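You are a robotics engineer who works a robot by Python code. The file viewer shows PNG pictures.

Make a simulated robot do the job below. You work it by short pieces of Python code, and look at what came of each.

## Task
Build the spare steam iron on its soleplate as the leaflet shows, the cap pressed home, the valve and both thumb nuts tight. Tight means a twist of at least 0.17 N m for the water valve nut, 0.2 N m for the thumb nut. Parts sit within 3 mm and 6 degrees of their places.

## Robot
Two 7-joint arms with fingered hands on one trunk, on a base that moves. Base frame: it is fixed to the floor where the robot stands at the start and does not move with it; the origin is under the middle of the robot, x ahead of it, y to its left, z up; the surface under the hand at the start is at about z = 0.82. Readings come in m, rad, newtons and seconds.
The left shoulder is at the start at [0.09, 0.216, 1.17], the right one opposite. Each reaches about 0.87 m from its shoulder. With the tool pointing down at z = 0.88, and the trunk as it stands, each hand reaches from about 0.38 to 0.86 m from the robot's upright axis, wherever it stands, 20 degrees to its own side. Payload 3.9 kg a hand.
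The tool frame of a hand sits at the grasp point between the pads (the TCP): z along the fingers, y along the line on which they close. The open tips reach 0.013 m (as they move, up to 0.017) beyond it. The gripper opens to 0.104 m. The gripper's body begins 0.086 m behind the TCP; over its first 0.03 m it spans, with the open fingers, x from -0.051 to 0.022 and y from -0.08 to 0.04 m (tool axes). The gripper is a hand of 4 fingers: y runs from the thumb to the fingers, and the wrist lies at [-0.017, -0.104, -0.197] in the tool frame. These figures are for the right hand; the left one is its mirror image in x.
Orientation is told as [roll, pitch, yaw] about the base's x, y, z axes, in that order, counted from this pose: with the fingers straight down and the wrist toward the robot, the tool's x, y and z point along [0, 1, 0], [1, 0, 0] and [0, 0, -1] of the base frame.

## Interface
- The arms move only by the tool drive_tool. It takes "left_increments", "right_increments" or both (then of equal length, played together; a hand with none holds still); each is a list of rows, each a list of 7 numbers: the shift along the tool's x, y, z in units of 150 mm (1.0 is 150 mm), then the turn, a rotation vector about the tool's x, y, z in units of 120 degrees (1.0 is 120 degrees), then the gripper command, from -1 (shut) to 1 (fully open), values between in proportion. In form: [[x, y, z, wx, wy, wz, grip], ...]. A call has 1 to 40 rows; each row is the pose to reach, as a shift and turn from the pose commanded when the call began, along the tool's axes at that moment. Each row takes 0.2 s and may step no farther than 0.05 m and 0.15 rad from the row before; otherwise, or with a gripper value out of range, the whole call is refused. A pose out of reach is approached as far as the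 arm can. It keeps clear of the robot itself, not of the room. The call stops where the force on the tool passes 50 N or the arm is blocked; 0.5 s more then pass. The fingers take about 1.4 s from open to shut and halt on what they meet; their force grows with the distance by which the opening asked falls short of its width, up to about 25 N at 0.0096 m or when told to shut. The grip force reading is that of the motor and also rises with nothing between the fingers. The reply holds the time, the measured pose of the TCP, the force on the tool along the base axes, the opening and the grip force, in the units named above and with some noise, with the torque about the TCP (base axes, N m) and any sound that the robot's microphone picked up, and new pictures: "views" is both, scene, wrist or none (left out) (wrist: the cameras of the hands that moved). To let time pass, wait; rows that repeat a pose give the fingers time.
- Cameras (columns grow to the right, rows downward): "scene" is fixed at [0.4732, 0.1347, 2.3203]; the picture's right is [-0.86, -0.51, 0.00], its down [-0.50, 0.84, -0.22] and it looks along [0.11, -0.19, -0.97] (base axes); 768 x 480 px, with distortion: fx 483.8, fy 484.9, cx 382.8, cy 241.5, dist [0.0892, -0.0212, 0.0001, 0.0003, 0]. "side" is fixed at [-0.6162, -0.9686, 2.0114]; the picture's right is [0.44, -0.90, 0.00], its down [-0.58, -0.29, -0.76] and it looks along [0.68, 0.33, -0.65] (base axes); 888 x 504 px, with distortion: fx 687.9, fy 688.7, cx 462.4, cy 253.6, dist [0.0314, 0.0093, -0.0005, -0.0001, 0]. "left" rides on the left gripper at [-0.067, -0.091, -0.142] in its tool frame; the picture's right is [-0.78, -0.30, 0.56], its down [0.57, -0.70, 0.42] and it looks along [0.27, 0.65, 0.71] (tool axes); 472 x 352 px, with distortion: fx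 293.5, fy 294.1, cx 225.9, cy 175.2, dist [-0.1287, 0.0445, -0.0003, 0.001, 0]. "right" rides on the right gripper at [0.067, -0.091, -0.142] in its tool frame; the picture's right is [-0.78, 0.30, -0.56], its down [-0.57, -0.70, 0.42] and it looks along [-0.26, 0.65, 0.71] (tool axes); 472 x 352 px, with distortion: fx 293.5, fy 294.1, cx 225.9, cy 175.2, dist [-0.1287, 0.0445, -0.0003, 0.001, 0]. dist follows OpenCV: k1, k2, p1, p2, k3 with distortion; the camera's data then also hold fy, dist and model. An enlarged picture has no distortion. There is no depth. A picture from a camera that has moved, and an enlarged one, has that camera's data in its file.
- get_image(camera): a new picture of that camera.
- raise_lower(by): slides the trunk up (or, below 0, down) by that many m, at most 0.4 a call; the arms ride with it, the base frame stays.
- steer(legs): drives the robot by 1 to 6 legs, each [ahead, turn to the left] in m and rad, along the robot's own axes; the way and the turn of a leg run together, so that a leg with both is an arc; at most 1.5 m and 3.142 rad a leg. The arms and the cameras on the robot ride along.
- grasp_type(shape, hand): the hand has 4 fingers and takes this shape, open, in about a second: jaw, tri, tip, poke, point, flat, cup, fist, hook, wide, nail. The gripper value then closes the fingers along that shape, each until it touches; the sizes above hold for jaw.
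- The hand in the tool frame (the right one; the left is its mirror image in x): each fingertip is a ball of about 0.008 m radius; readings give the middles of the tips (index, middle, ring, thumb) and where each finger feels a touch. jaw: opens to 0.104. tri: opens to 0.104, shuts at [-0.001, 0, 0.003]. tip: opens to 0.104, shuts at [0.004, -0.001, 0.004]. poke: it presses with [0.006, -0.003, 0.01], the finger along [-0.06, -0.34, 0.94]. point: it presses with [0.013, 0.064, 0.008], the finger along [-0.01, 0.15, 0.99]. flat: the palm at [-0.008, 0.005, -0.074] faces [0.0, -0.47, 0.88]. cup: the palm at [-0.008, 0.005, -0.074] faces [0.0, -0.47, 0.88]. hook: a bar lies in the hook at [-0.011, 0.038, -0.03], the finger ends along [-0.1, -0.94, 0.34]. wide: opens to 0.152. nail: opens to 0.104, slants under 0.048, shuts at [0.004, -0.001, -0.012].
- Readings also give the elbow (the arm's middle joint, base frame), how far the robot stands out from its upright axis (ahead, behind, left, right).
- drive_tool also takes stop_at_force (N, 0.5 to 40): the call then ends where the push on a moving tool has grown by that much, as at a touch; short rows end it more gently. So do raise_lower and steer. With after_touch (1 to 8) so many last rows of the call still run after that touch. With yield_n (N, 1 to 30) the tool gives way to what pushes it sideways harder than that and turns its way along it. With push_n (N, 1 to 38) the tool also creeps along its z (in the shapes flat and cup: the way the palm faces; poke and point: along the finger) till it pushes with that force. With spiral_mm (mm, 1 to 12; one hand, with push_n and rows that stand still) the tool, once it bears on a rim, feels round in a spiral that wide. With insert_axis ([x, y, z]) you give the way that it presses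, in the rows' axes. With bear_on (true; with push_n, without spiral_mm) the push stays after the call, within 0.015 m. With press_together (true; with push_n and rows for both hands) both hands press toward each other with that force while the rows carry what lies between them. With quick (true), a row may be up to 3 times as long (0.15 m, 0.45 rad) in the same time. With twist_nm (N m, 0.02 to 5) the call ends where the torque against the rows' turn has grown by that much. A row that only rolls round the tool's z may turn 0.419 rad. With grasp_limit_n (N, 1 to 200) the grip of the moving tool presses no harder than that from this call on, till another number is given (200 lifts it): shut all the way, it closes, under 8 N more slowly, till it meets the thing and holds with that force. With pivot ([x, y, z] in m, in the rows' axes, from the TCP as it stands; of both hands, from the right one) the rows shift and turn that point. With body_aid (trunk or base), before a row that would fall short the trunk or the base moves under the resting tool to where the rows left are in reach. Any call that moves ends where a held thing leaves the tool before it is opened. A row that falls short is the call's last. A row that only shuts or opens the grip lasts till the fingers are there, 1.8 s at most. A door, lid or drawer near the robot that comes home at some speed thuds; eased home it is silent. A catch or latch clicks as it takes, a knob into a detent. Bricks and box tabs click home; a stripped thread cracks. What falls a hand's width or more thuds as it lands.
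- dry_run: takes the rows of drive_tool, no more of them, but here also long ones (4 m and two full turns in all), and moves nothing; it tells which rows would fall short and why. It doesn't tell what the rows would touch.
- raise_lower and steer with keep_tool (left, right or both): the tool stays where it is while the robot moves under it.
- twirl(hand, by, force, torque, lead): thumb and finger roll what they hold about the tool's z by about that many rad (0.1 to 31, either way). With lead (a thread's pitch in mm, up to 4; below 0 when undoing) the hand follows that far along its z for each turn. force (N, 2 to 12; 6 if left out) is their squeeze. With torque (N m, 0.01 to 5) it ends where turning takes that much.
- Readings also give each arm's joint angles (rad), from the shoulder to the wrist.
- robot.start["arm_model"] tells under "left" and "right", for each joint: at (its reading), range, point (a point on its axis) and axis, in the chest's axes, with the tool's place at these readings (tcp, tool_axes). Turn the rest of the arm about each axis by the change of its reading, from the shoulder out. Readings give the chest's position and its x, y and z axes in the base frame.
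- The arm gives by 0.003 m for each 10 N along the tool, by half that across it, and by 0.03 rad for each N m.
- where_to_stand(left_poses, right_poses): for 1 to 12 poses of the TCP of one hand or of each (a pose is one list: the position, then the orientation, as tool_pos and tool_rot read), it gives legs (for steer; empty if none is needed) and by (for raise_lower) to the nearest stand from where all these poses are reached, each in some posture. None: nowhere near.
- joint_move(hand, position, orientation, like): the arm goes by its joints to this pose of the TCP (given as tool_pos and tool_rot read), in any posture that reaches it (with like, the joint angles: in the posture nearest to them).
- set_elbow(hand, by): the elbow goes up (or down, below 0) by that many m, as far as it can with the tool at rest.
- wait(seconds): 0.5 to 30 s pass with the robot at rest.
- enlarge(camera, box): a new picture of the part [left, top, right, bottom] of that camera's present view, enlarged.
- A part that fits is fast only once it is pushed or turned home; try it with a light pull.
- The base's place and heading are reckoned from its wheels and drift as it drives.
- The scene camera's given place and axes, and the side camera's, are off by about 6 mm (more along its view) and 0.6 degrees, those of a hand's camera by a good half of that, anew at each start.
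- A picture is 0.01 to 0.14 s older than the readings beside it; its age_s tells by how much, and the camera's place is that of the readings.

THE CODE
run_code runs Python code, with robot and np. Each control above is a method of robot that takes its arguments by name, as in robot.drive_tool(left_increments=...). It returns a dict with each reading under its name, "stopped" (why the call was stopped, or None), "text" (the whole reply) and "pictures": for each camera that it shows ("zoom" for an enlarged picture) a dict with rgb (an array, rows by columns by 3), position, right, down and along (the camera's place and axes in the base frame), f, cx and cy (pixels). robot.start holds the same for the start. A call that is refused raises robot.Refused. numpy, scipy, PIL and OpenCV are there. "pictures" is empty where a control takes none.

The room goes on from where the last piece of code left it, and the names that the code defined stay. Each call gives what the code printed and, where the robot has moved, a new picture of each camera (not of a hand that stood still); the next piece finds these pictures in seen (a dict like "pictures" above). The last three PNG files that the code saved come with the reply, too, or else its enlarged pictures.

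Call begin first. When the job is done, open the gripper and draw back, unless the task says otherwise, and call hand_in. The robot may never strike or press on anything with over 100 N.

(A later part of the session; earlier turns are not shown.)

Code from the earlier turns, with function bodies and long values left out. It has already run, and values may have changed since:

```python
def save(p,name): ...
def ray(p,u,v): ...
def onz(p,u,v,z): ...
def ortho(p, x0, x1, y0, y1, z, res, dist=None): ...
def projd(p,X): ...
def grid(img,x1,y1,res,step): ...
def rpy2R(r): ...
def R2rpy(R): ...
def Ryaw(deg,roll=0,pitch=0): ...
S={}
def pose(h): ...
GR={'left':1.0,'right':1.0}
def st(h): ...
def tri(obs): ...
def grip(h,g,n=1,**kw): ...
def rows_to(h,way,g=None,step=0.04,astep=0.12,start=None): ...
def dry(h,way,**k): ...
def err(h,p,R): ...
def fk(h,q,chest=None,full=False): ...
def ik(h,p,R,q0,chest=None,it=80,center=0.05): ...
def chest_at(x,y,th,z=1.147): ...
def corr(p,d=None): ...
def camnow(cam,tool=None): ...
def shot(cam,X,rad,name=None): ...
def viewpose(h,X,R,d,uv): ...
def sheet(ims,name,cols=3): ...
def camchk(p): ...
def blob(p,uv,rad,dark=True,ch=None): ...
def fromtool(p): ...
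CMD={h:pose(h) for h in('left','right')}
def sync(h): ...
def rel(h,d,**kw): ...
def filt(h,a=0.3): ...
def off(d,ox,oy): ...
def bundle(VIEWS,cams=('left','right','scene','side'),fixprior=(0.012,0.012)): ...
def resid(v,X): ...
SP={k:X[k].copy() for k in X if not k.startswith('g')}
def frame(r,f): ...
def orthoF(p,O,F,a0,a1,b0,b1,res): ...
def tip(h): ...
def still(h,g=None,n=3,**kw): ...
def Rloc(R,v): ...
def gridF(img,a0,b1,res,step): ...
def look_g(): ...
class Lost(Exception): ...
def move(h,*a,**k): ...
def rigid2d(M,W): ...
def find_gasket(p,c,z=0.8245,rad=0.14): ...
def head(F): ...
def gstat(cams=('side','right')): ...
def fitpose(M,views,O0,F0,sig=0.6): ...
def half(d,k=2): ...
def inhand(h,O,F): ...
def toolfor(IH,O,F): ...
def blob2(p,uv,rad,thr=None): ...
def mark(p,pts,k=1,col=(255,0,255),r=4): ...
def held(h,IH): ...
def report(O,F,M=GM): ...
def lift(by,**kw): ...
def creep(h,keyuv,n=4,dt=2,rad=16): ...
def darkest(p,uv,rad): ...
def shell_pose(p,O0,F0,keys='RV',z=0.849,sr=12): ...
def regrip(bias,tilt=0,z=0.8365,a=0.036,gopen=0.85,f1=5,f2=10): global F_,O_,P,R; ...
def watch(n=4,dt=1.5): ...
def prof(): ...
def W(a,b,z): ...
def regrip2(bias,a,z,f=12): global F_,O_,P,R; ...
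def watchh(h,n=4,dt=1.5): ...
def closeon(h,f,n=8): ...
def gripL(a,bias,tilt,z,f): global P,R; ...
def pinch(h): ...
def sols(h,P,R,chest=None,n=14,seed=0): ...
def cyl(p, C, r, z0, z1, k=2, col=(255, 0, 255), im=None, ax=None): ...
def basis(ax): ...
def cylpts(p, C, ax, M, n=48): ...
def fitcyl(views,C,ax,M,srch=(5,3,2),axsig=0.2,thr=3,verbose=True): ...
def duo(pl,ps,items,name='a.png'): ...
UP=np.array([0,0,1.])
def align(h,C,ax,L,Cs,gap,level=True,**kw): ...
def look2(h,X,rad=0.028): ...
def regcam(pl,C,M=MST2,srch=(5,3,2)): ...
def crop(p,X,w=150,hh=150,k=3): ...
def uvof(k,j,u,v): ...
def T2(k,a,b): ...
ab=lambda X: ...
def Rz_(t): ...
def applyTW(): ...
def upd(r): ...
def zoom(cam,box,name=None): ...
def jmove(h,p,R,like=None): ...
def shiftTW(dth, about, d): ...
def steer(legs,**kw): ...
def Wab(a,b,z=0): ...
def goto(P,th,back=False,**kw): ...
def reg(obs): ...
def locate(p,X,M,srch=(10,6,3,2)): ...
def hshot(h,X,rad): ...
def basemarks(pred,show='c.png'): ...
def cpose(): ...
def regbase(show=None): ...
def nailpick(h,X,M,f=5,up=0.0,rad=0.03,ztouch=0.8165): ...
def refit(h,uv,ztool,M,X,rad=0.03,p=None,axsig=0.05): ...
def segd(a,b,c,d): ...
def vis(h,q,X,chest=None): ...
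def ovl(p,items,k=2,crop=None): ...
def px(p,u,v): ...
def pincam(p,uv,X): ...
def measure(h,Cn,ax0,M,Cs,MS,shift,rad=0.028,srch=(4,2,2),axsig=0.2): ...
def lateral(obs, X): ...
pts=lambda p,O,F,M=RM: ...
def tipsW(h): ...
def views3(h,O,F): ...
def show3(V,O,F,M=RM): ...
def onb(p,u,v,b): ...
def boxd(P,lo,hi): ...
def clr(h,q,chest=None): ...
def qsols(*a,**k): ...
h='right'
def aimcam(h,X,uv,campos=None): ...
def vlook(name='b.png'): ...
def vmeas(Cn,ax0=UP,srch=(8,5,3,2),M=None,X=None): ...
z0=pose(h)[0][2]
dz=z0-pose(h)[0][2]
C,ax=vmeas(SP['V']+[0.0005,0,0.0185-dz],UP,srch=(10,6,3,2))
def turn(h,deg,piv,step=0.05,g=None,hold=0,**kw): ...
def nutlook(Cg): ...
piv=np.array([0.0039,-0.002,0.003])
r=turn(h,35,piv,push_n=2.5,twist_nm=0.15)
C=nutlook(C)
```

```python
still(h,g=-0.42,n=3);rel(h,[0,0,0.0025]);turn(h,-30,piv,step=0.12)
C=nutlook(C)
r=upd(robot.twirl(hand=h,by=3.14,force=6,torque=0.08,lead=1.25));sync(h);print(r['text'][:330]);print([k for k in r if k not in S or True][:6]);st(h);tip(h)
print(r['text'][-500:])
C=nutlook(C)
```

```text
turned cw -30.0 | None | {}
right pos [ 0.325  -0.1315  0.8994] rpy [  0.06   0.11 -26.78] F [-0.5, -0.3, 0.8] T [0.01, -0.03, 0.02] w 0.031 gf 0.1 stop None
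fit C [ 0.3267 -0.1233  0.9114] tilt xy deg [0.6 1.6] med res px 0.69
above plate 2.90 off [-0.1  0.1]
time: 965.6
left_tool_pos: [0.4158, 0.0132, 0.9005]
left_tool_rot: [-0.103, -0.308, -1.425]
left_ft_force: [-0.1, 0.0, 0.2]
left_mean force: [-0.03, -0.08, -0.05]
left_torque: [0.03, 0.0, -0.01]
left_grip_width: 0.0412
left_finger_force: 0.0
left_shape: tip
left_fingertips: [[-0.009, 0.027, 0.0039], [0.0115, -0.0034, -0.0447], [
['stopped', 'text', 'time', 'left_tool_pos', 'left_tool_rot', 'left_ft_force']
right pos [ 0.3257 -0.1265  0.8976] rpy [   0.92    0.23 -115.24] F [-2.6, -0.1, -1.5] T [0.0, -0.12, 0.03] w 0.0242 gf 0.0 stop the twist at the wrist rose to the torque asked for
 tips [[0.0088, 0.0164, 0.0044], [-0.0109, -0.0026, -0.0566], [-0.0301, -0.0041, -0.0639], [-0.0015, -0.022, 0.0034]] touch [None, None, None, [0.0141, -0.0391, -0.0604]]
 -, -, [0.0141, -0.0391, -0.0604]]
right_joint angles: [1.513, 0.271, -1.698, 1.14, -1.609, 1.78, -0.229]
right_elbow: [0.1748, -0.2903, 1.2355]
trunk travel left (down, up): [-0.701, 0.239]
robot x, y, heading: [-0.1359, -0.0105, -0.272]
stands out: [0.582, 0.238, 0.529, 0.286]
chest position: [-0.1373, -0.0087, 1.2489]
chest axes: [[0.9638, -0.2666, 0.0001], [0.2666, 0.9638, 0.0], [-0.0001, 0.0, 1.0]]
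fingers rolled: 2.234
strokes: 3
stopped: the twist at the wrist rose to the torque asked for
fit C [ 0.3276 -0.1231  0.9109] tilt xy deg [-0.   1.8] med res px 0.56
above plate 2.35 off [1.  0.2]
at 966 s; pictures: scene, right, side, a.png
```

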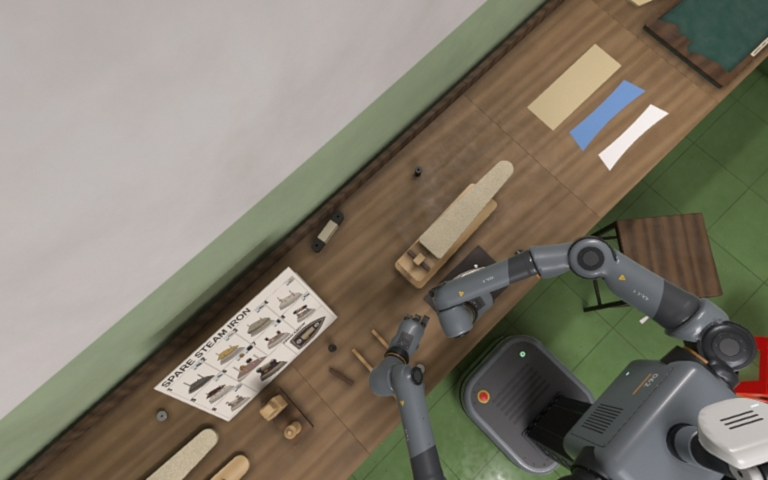

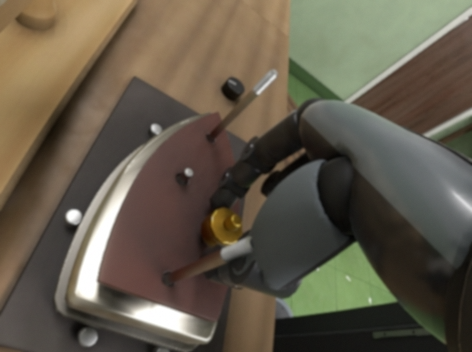

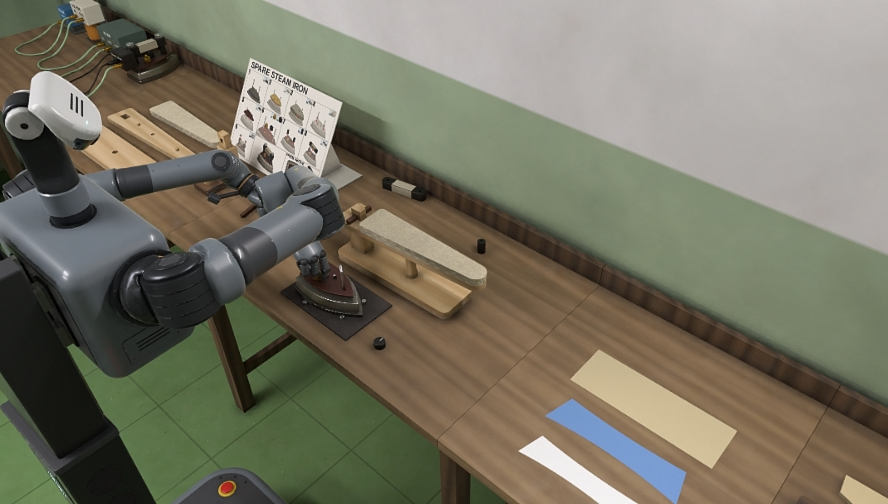

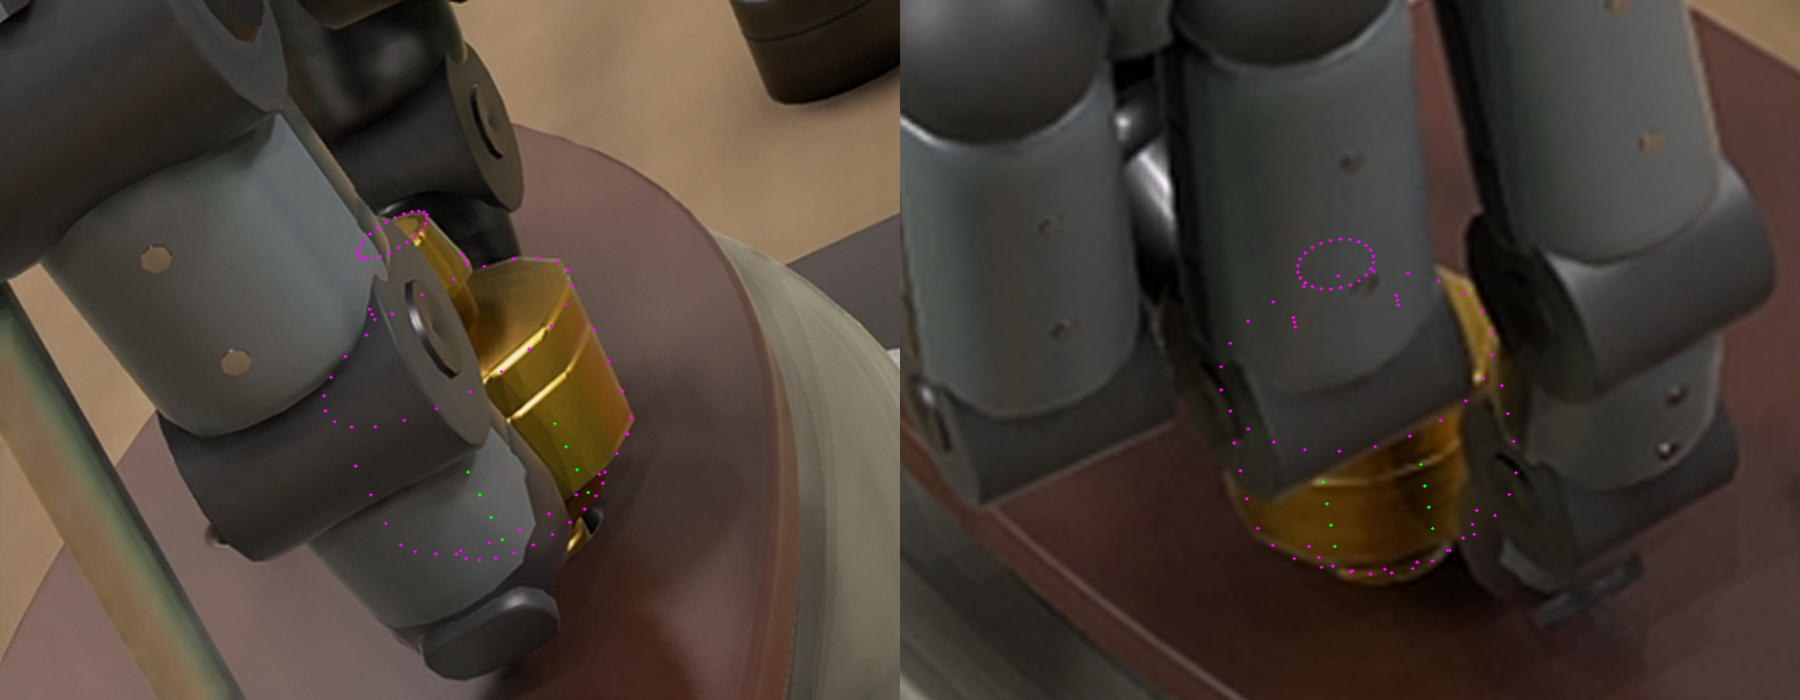

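```python
turn(h,-15,piv,step=0.1);still(h,g=-0.42,n=3);turn(h,-88,piv,step=0.14);tip(h)
C=nutlook(C)
def stroke(h,deg,piv,f=8,tw=0.1,gopen=-0.42,step=0.1,back=True):
    still(h,g=-1,n=4,grasp_limit_n=f)
    for i in range(4):
        if S[h+'_finger_force']>f-1.5:break
        still(h,n=2)
    st(h);y0=S[h+'_tool_rot'][2]
    r=turn(h,deg,piv,step=step,twist_nm=tw);d=np.degrees(y0-S[h+'_tool_rot'][2])
    if back and not r['stopped']:
        still(h,g=gopen,n=2);turn(h,-deg,piv,step=0.14)
    return r
r=stroke(h,75,piv);C=nutlook(C)
```

```text
turned cw -14.9 | None | {}
right pos [ 0.3247 -0.1268  0.8961] rpy [   0.57    0.4  -100.35] F [0.5, -0.4, 0.3] T [-0.03, -0.01, 0.01] w 0.0317 gf 0.1 stop None
turned cw -88.1 | None | {}
right pos [ 0.3312 -0.1303  0.8974] rpy [  0.23   0.4  -12.34] F [0.4, 0.8, 0.0] T [-0.02, 0.01, -0.02] w 0.0322 gf 0.0 stop None
 tips [[0.0088, 0.0221, 0.0041], [-0.0106, -0.0038, -0.0461], [-0.03, -0.0072, -0.0543], [-0.0002, -0.0243, 0.0037]] touch None
fit C [ 0.3276 -0.1227  0.9111] tilt xy deg [-0.2  2.3] med res px 0.68
above plate 2.62 off [1.  0.4]
right pos [ 0.3315 -0.1307  0.8971] rpy [  0.29   0.4  -12.68] F [1.6, 0.5, 0.9] T [-0.03, -0.03, -0.07] w 0.0158 gf 8.0 stop None
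turned cw 74.8 | None | {}
right pos [ 0.3251 -0.1295  0.8972] rpy [  0.29   0.4  -87.51] F [-0.9, -2.4, -0.9] T [-0.05, 0.01, 0.0] w 0.0144 gf 8.1 stop None
turned cw -75.1 | None | {}
right pos [ 0.3307 -0.1321  0.8973] rpy [  0.57   0.34 -12.28] F [-0.1, 0.1, -0.2] T [0.0, 0.0, 0.01] w 0.0328 gf 0.1 stop None
fit C [ 0.3277 -0.1226  0.9108] tilt xy deg [-0.1  2.4] med res px 0.74
above plate 2.31 off [1.1 0.5]
at 980 s; pictures: scene, right, side, a.png
```

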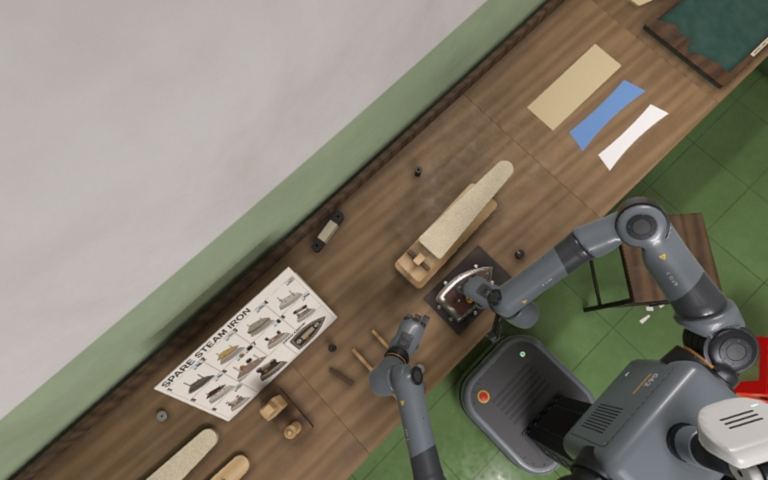

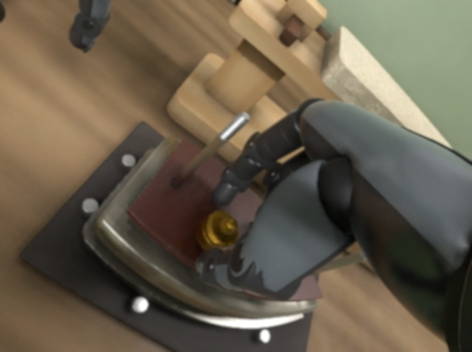

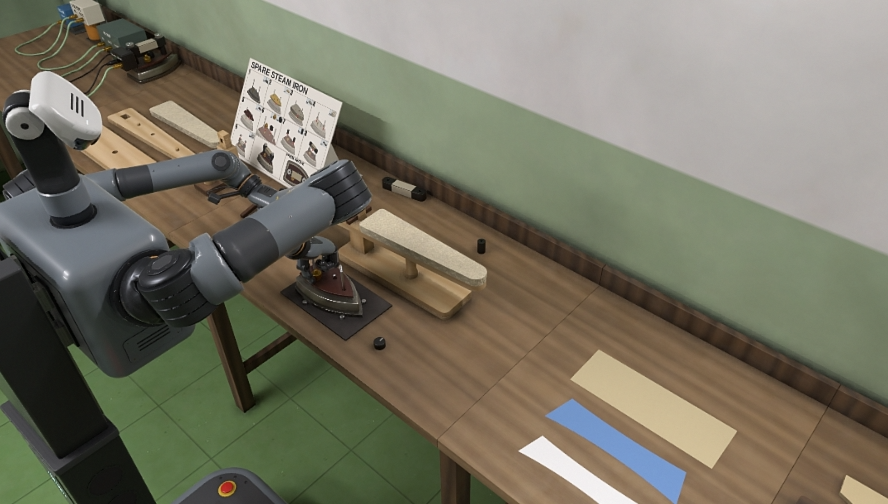

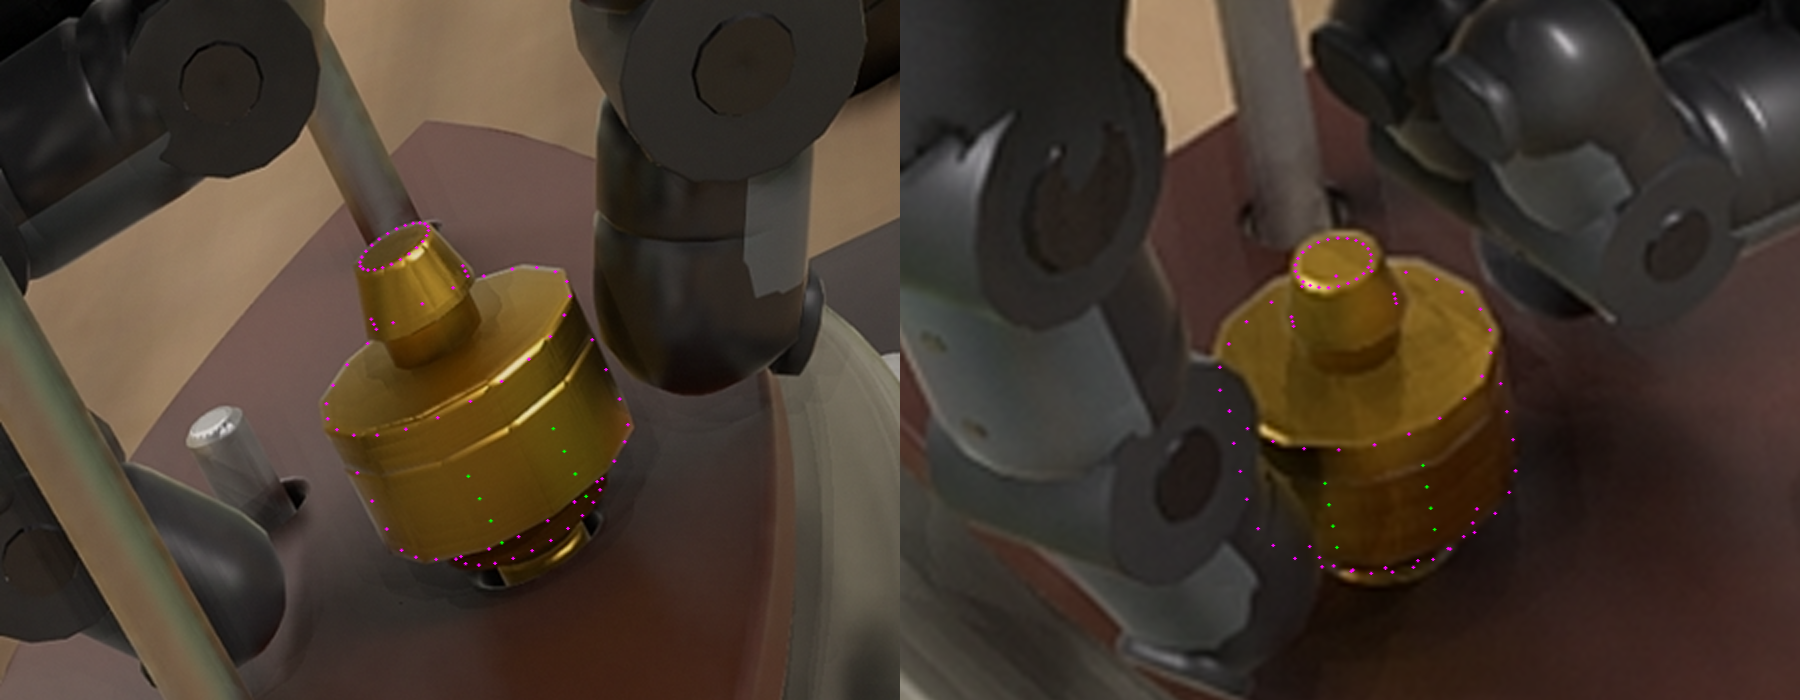

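```python
rel(h,CMD[h][1]@[0,0.0008,0]+[0,0,0.0003])
for i in range(5):
    r=stroke(h,75,piv)
    if r['stopped']:break
    C=nutlook(C)
```

```text
right pos [ 0.3319 -0.1313  0.8977] rpy [  0.63   0.29 -12.63] F [-0.3, 0.3, -0.3] T [-0.01, -0.01, -0.01] w 0.017 gf 3.3 stop None
turned cw 75.1 | None | {}
right pos [ 0.328  -0.1303  0.8977] rpy [  0.23   0.17 -87.68] F [0.6, -2.2, 0.2] T [-0.05, 0.01, 0.0] w 0.0163 gf 7.8 stop None
turned cw -75.1 | None | {}
right pos [ 0.3314 -0.1298  0.897 ] rpy [  0.23  -0.11 -12.51] F [-0.3, -0.8, -1.3] T [-0.03, 0.0, 0.0] w 0.0313 gf 0.0 stop None
fit C [ 0.3276 -0.1228  0.9107] tilt xy deg [-0.5  2.6] med res px 0.66
above plate 2.20 off [1.1 0.3]
right pos [ 0.332  -0.1303  0.8972] rpy [  0.34  -0.11 -12.68] F [0.3, -0.4, 0.3] T [0.0, -0.01, -0.01] w 0.0133 gf 6.8 stop None
turned cw 74.7 | None | {}
right pos [ 0.3268 -0.131   0.8974] rpy [ -0.06  -0.17 -87.4 ] F [-3.8, -4.2, 0.2] T [-0.07, 0.02, 0.02] w 0.0133 gf 7.8 stop None
turned cw -74.9 | None | {}
right pos [ 0.3323 -0.1308  0.8973] rpy [  0.17  -0.23 -12.57] F [-0.3, 0.0, 0.6] T [-0.03, -0.01, 0.0] w 0.0319 gf 0.0 stop None
fit C [ 0.3277 -0.1227  0.9104] tilt xy deg [-0.4  2.6] med res px 0.77
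above plate 1.88 off [1.1 0.4]
right pos [ 0.332  -0.1303  0.8972] rpy [  0.17  -0.23 -12.57] F [-1.4, 2.3, -0.1] T [0.01, 0.0, -0.03] w 0.0153 gf 8.2 stop None
turned cw 75.0 | None | {}
right pos [ 0.3285 -0.129   0.8963] rpy [  0.34  -0.52 -87.57] F [2.8, -2.1, 0.1] T [-0.03, -0.04, 0.02] w 0.0161 gf 5.8 stop None
turned cw -74.9 | None | {}
right pos [ 0.332  -0.1307  0.8967] rpy [  0.8   -0.63 -12.34] F [-1.3, 0.7, 0.0] T [0.03, 0.02, -0.02] w 0.0283 gf 0.2 stop None
fit C [ 0.3278 -0.1226  0.9101] tilt xy deg [-0.6  2.5] med res px 0.73
above plate 1.56 off [1.3 0.5]
right pos [ 0.3324 -0.1305  0.8967] rpy [  0.8   -0.52 -12.57] F [-0.6, -0.1, 0.1] T [-0.03, 0.01, -0.01] w 0.0132 gf 3.9 stop None
turned cw 75.0 | None | {}
right pos [ 0.3265 -0.1308  0.8955] rpy [  0.63  -0.92 -87.57] F [-2.1, -4.7, 0.5] T [-0.04, 0.03, 0.01] w 0.0123 gf 8.3 stop None
turned cw -75.3 | None | {}
right pos [ 0.3316 -0.13    0.8958] rpy [  0.69  -1.09 -12.22] F [-1.1, 0.0, 0.1] T [-0.01, 0.03, -0.01] w 0.0314 gf 0.0 stop None
fit C [ 0.3278 -0.1226  0.9099] tilt xy deg [-0.1  2.2] med res px 0.75
above plate 1.40 off [1.2 0.6]
right pos [ 0.3322 -0.1303  0.8969] rpy [  0.69  -1.03 -12.57] F [-0.7, 2.5, -0.6] T [0.0, -0.01, -0.01] w 0.0162 gf 7.7 stop None
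turned cw 74.9 | None | {}
right pos [ 0.3267 -0.1305  0.8959] rpy [  0.29  -1.09 -87.51] F [0.2, -3.2, 0.8] T [-0.05, 0.01, 0.0] w 0.0142 gf 7.9 stop None
turned cw -74.9 | None | {}
right pos [ 0.332  -0.1301  0.8959] rpy [  0.4   -1.15 -12.34] F [0.3, -0.4, 0.8] T [0.0, 0.0, -0.02] w 0.0319 gf 0.0 stop None
fit C [ 0.3277 -0.1225  0.9098] tilt xy deg [-0.8  2.3] med res px 0.75
above plate 1.32 off [1.2 0.7]
at 1035 s; pictures: scene, side, a.png
```

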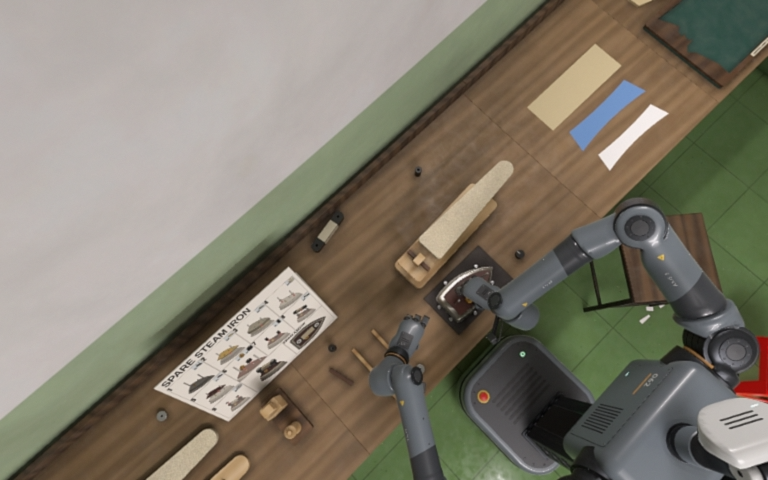

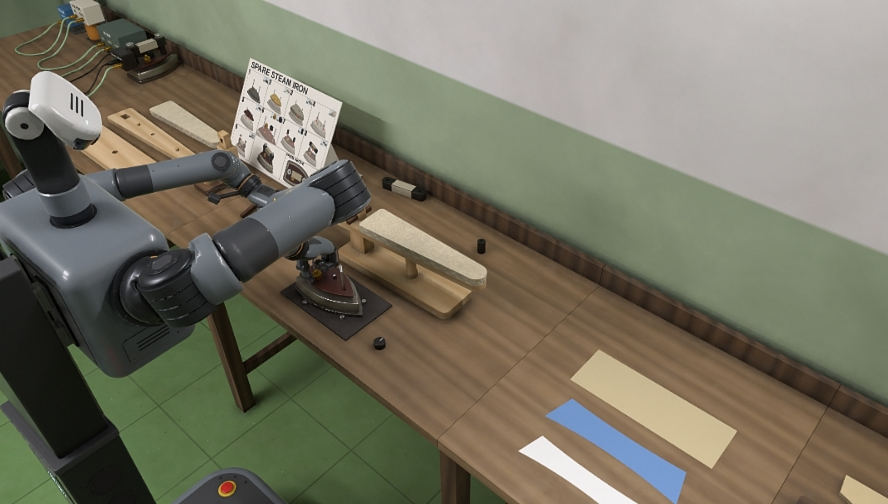

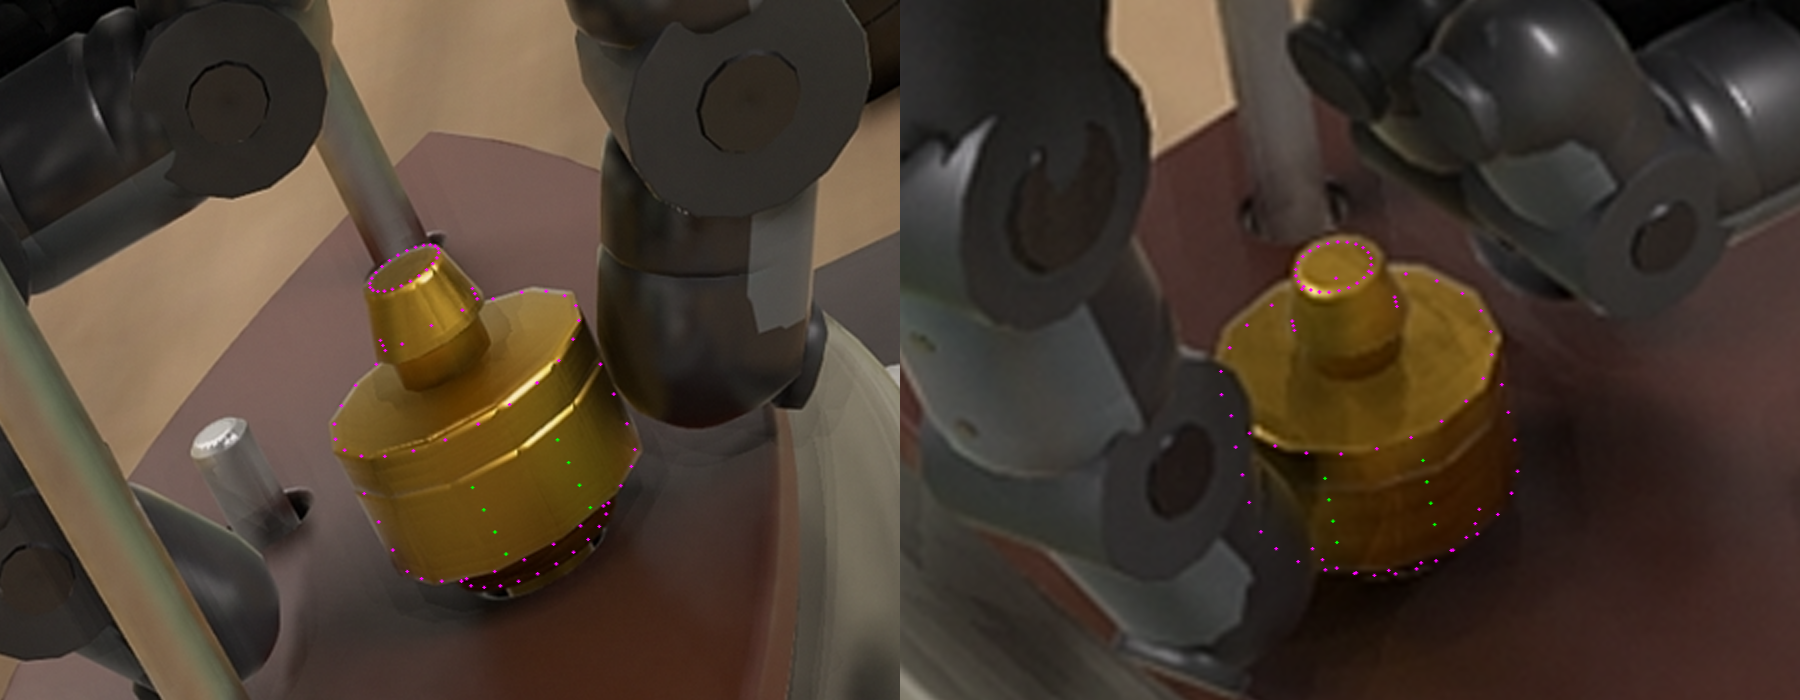

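```python
def centre(h,Ctop,M,yaw,zt,pc=np.array([0.0040,-0.0016,0]),rad=0.033):
    sync(h);pr=hshot(h,Ctop,rad);X=locate(pr,Ctop,M,(10,6,3,2));print('in tool',(CMD[h][1].T@(X-CMD[h][0])*1000).round(1))
    R=Ryaw(yaw);P=np.r_[X[:2],zt]-R@pc;move(h,P,R,step=0.005,astep=0.05,hold=2)
    pr=hshot(h,X,rad);X2=locate(pr,X,M,(6,3,2));print('in tool',(CMD[h][1].T@(X2-CMD[h][0])*1000).round(1));save(ovl(pr,[(X2,UP,M)]),'b.png');return X2
MVh=[('full',0.003,0),('full',0.0108,0.0103),('near',0.0106,0.0233)]
X=centre(h,C,MVh,-12.5,0.8965);st(h)
```

```text
in tool [  7.3  -5.6 -14. ]
in tool [  4.1  -2.5 -13.3]
right pos [ 0.3287 -0.1261  0.8969] rpy [  0.17  -0.11 -12.85] F [-0.3, 0.0, -0.8] T [0.03, 0.05, 0.01] w 0.0318 gf 0.1 stop None
at 1036 s; pictures: scene, right, side, b.png
```

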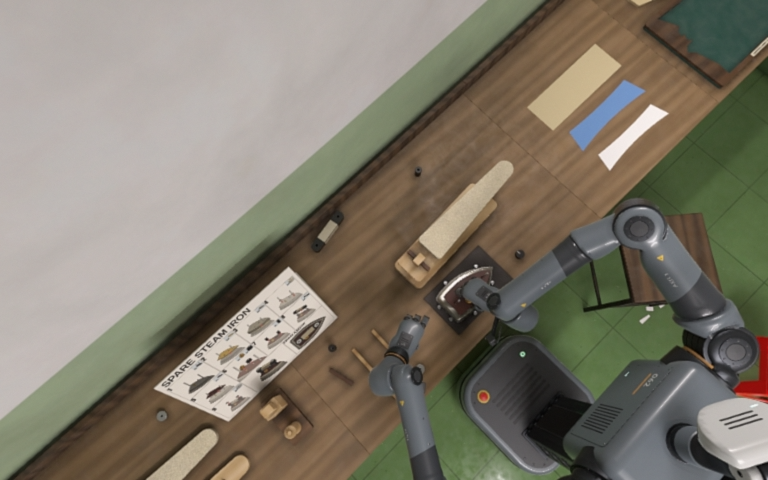

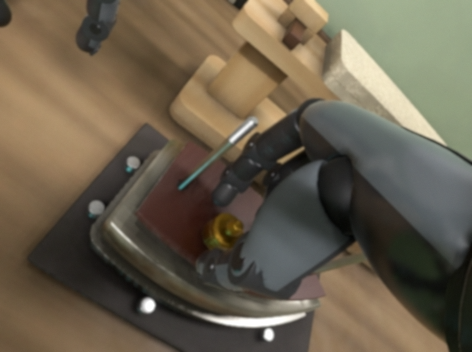

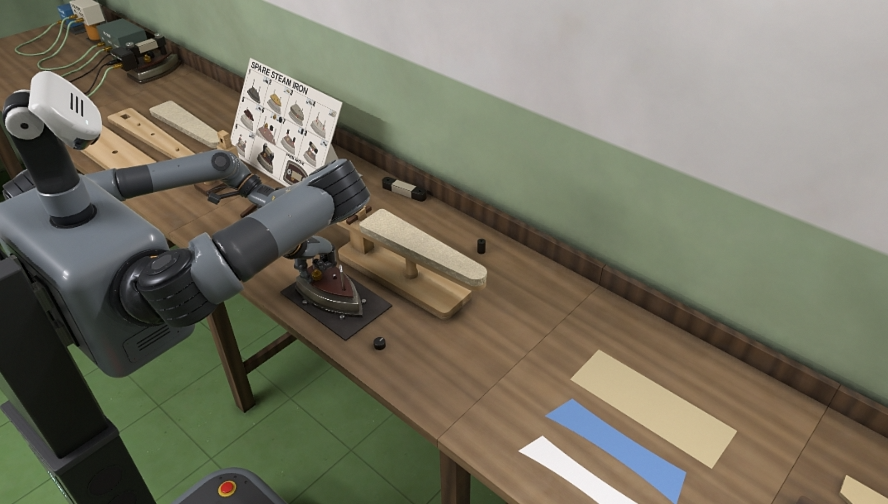

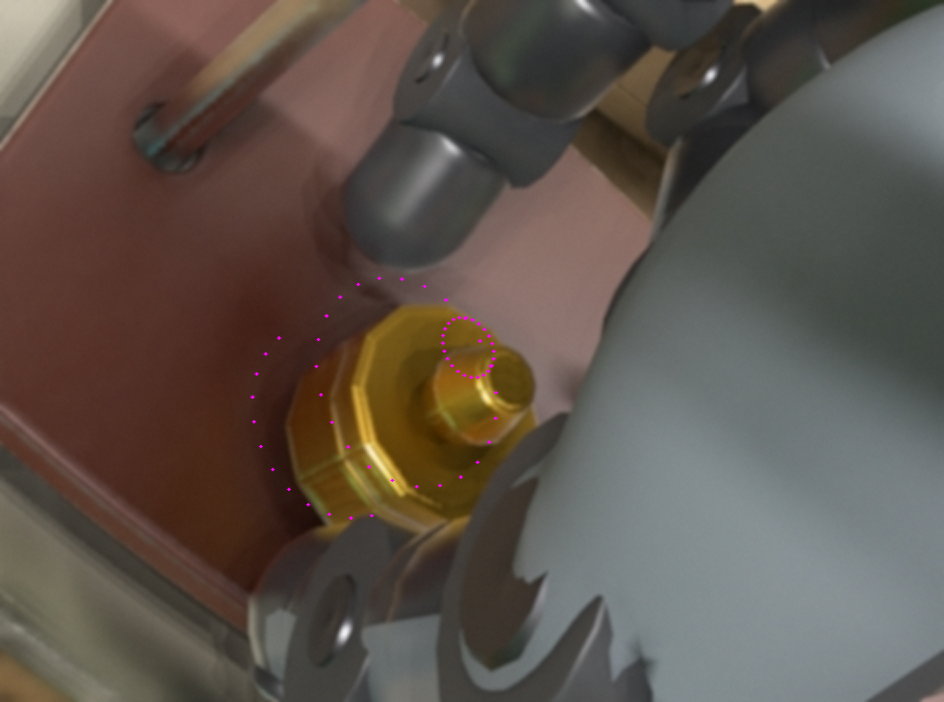

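```python
def centre2(h,uv,ztop,M,yaw,zt,Xshot,pc=np.array([0.0040,-0.0016,0]),rad=0.033):
    pr=hshot(h,Xshot,rad);X=onz(pr,(uv[0]+.5)/2-.5,(uv[1]+.5)/2-.5,ztop);print('in tool',(CMD[h][1].T@(X-CMD[h][0])*1000).round(1))
    R=Ryaw(yaw);P=np.r_[X[:2],zt]-R@pc;move(h,P,R,step=0.005,astep=0.05,hold=2)
    pr=hshot(h,X,rad);X2=locate(pr,X,M,(4,2,2));print('in tool',(CMD[h][1].T@(X2-CMD[h][0])*1000).round(1));save(ovl(pr,[(X2,UP,M)]),'b.png');return X2
X=centre2(h,(511,377),0.9098,MVh,-12.5,0.8965,X);st(h)
```

```text
in tool [ -0.9  -3.5 -13.3]
in tool [  3.7  -0.8 -13.3]
right pos [ 0.3268 -0.1314  0.897 ] rpy [  0.17  -0.11 -12.74] F [-0.1, -0.1, 0.1] T [0.0, -0.01, 0.02] w 0.0318 gf 0.1 stop None
at 1036 s; pictures: scene, right, side, b.png
```

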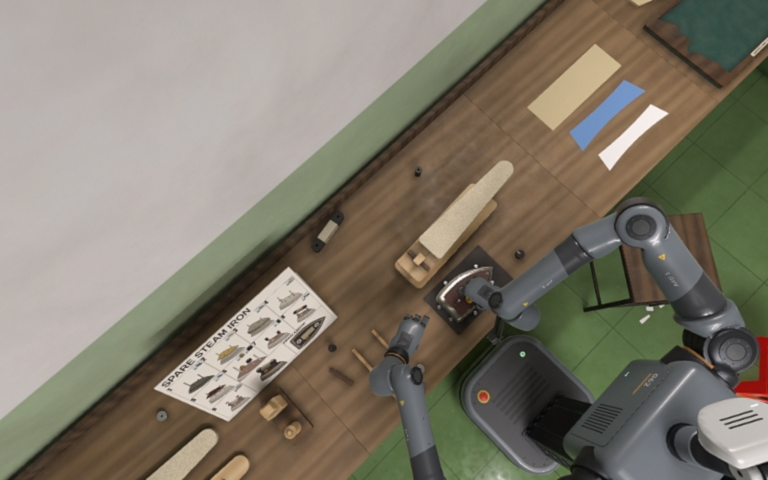

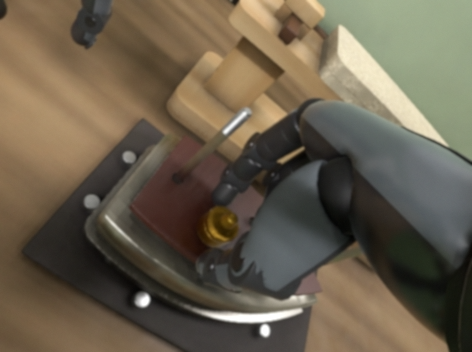

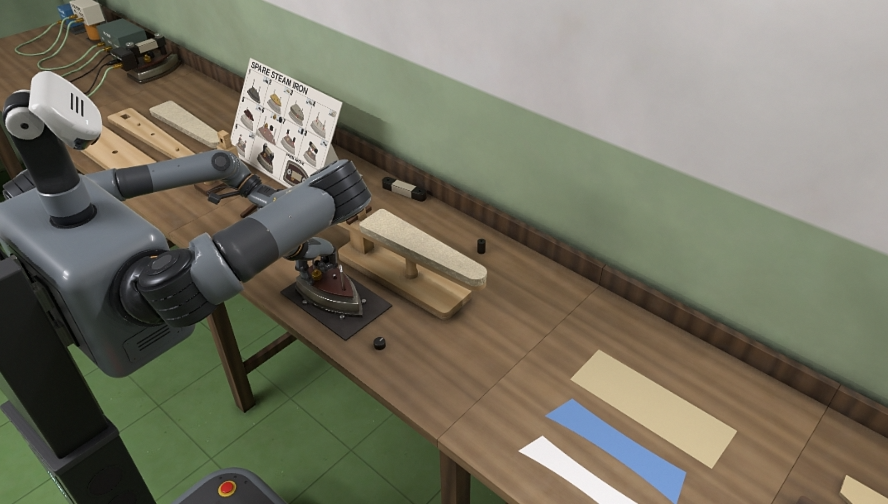

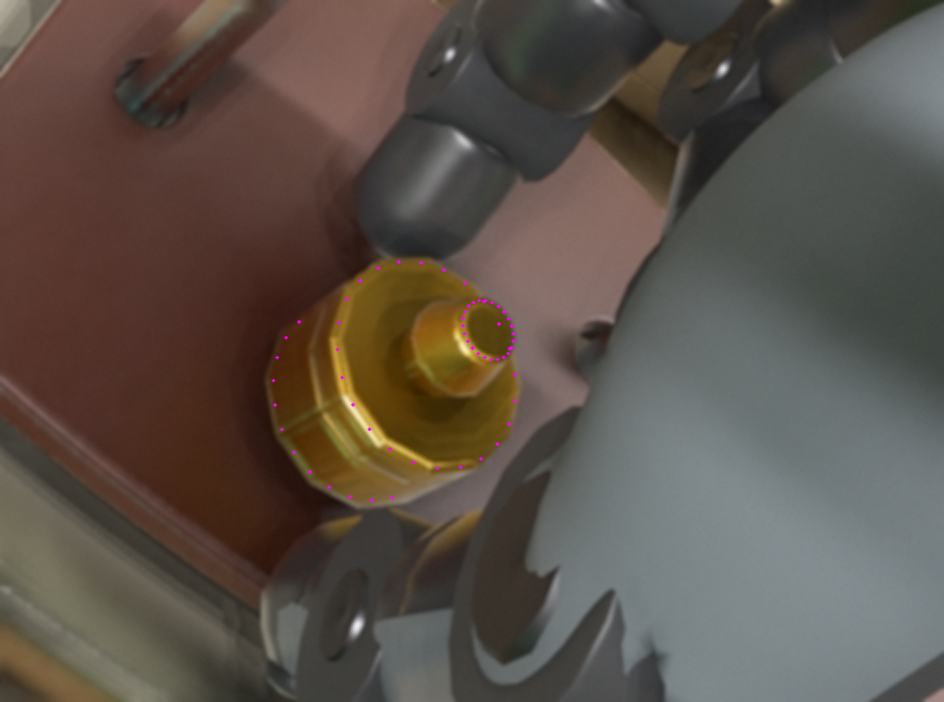

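```python
h='right'
st(h);print(C)
for i in range(2):
    r=stroke(h,75,piv)
    if r['stopped']:break
C=nutlook(C)
```

```text
right pos [ 0.3268 -0.1314  0.897 ] rpy [  0.17  -0.11 -12.74] F [-0.1, -0.1, 0.1] T [0.0, -0.01, 0.02] w 0.0318 gf 0.1 stop None
[ 0.3277 -0.1225  0.9098]
right pos [ 0.3269 -0.1316  0.897 ] rpy [  0.17  -0.11 -12.85] F [0.2, 0.8, -0.2] T [-0.01, 0.03, -0.02] w 0.0186 gf 8.1 stop None
turned cw 74.7 | None | {}
right pos [ 0.3211 -0.1296  0.8984] rpy [ -0.17   0.06 -87.51] F [0.1, 1.1, -0.1] T [-0.02, 0.01, -0.01] w 0.0196 gf 3.6 stop None
turned cw -75.1 | None | {}
right pos [ 0.3254 -0.1313  0.8976] rpy [ -0.4   -0.17 -12.4 ] F [-0.3, -1.1, 0.6] T [0.0, 0.0, 0.01] w 0.031 gf 0.1 stop None
right pos [ 0.3255 -0.1312  0.8973] rpy [ -0.29  -0.11 -12.51] F [-0.3, 0.8, -0.7] T [0.04, 0.0, 0.01] w 0.0217 gf 8.5 stop None
turned cw 75.1 | None | {}
right pos [ 0.3209 -0.1281  0.8977] rpy [ -0.57   0.29 -87.57] F [-0.8, 1.8, 0.8] T [-0.01, -0.02, 0.02] w 0.0195 gf 3.5 stop None
turned cw -75.0 | None | {}
right pos [ 0.3254 -0.1317  0.8963] rpy [ -0.92   0.11 -12.45] F [0.1, 0.1, -0.1] T [-0.01, -0.02, 0.03] w 0.0301 gf 0.0 stop None
fit C [ 0.3277 -0.1224  0.9093] tilt xy deg [-0.   2.2] med res px 0.82
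above plate 0.84 off [1.  0.7]
at 1056 s; pictures: scene, side, a.png
```

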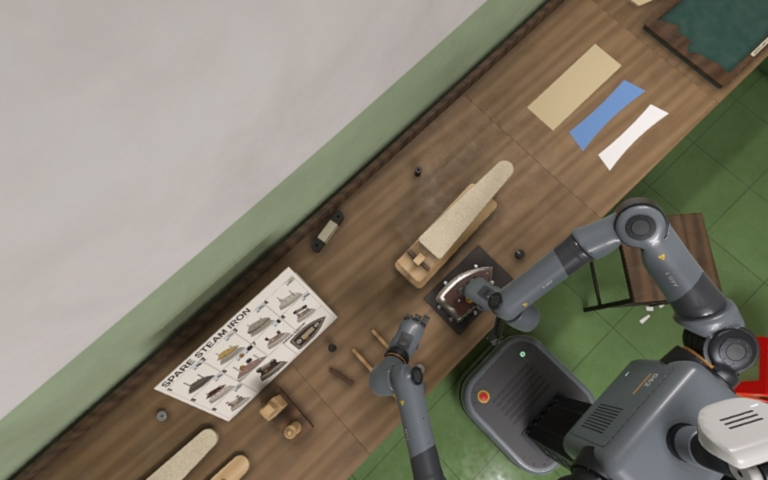

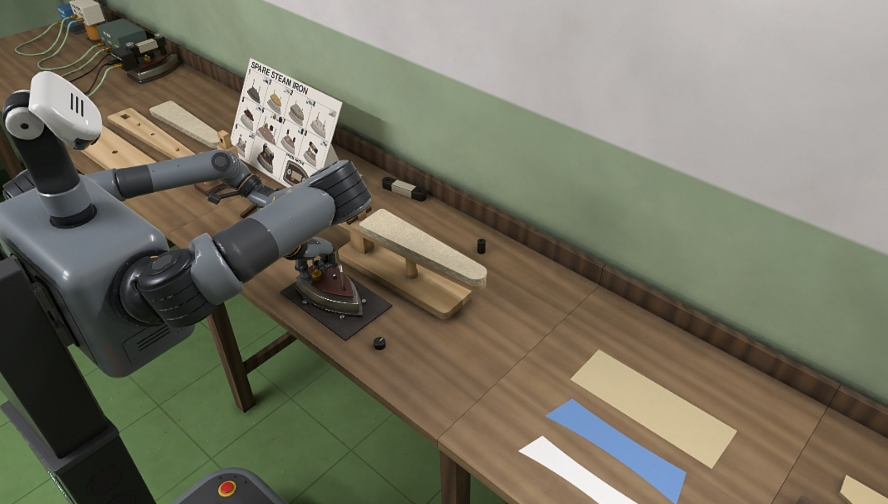

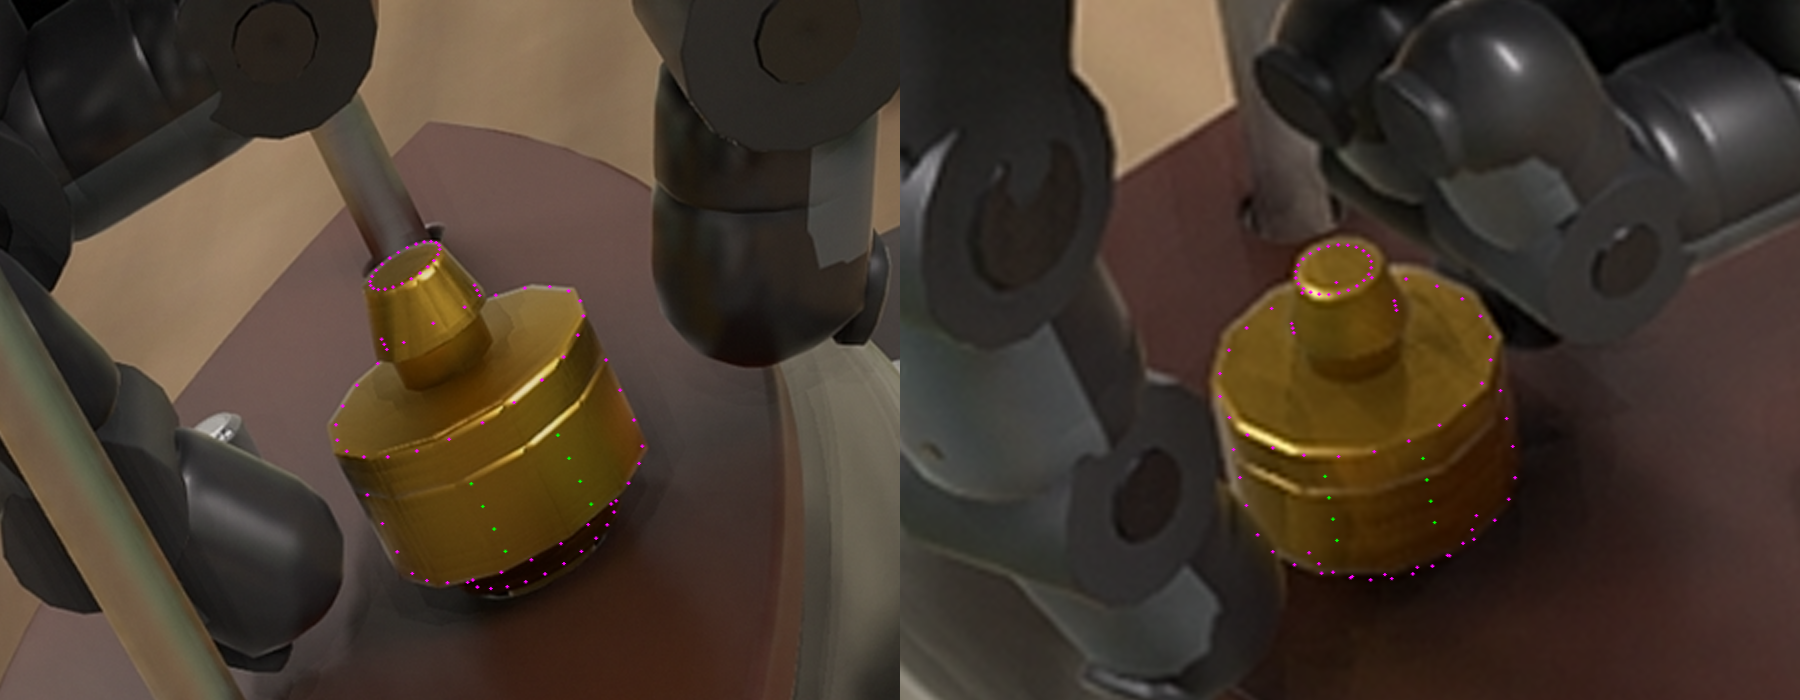

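```python
homeP=np.array([0.3265,-0.1314,0.8965]);homeR=Ryaw(-12.6) if True else None
print(np.degrees(R2rpy(homeR)))
for i in range(2):
    move(h,homeP,homeR,g=-0.42)
    r=stroke(h,75,piv)
    if r['stopped']:break
C=nutlook(C)
```

```text
[  0.    0.  -12.6]
right pos [ 0.3259 -0.1297  0.8964] rpy [  0.34  -0.11 -12.51] F [-1.0, -0.3, 0.0] T [-0.02, 0.03, 0.01] w 0.0215 gf 7.6 stop None
turned cw 75.5 | None | {}
right pos [ 0.3215 -0.1271  0.897 ] rpy [  0.23   0.29 -88.03] F [1.2, 2.0, 1.9] T [-0.01, 0.01, 0.06] w 0.0196 gf 7.5 stop None
turned cw -75.2 | None | {}
right pos [ 0.327  -0.1305  0.8979] rpy [ -0.17   0.29 -12.68] F [0.3, -0.4, 0.5] T [0.02, 0.0, -0.03] w 0.0299 gf 0.1 stop None
right pos [ 0.3269 -0.132   0.8964] rpy [  0.     0.17 -13.03] F [1.2, 0.0, 0.3] T [0.0, -0.01, -0.05] w 0.0196 gf 8.3 stop None
turned cw 74.8 | None | {}
right pos [ 0.3216 -0.128   0.8947] rpy [ -0.11   0.23 -87.86] F [1.6, 2.8, 0.4] T [-0.03, -0.02, 0.02] w 0.0173 gf 7.6 stop None
turned cw -75.1 | None | {}
right pos [ 0.3267 -0.1317  0.8959] rpy [ -0.34   0.06 -12.68] F [-1.6, 0.6, 0.0] T [-0.01, 0.02, -0.03] w 0.0318 gf 0.0 stop None
fit C [ 0.3276 -0.1226  0.9089] tilt xy deg [-1.5  1.6] med res px 0.71
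above plate 0.36 off [1.3 0.7]
at 1075 s; pictures: scene, side, a.png
```

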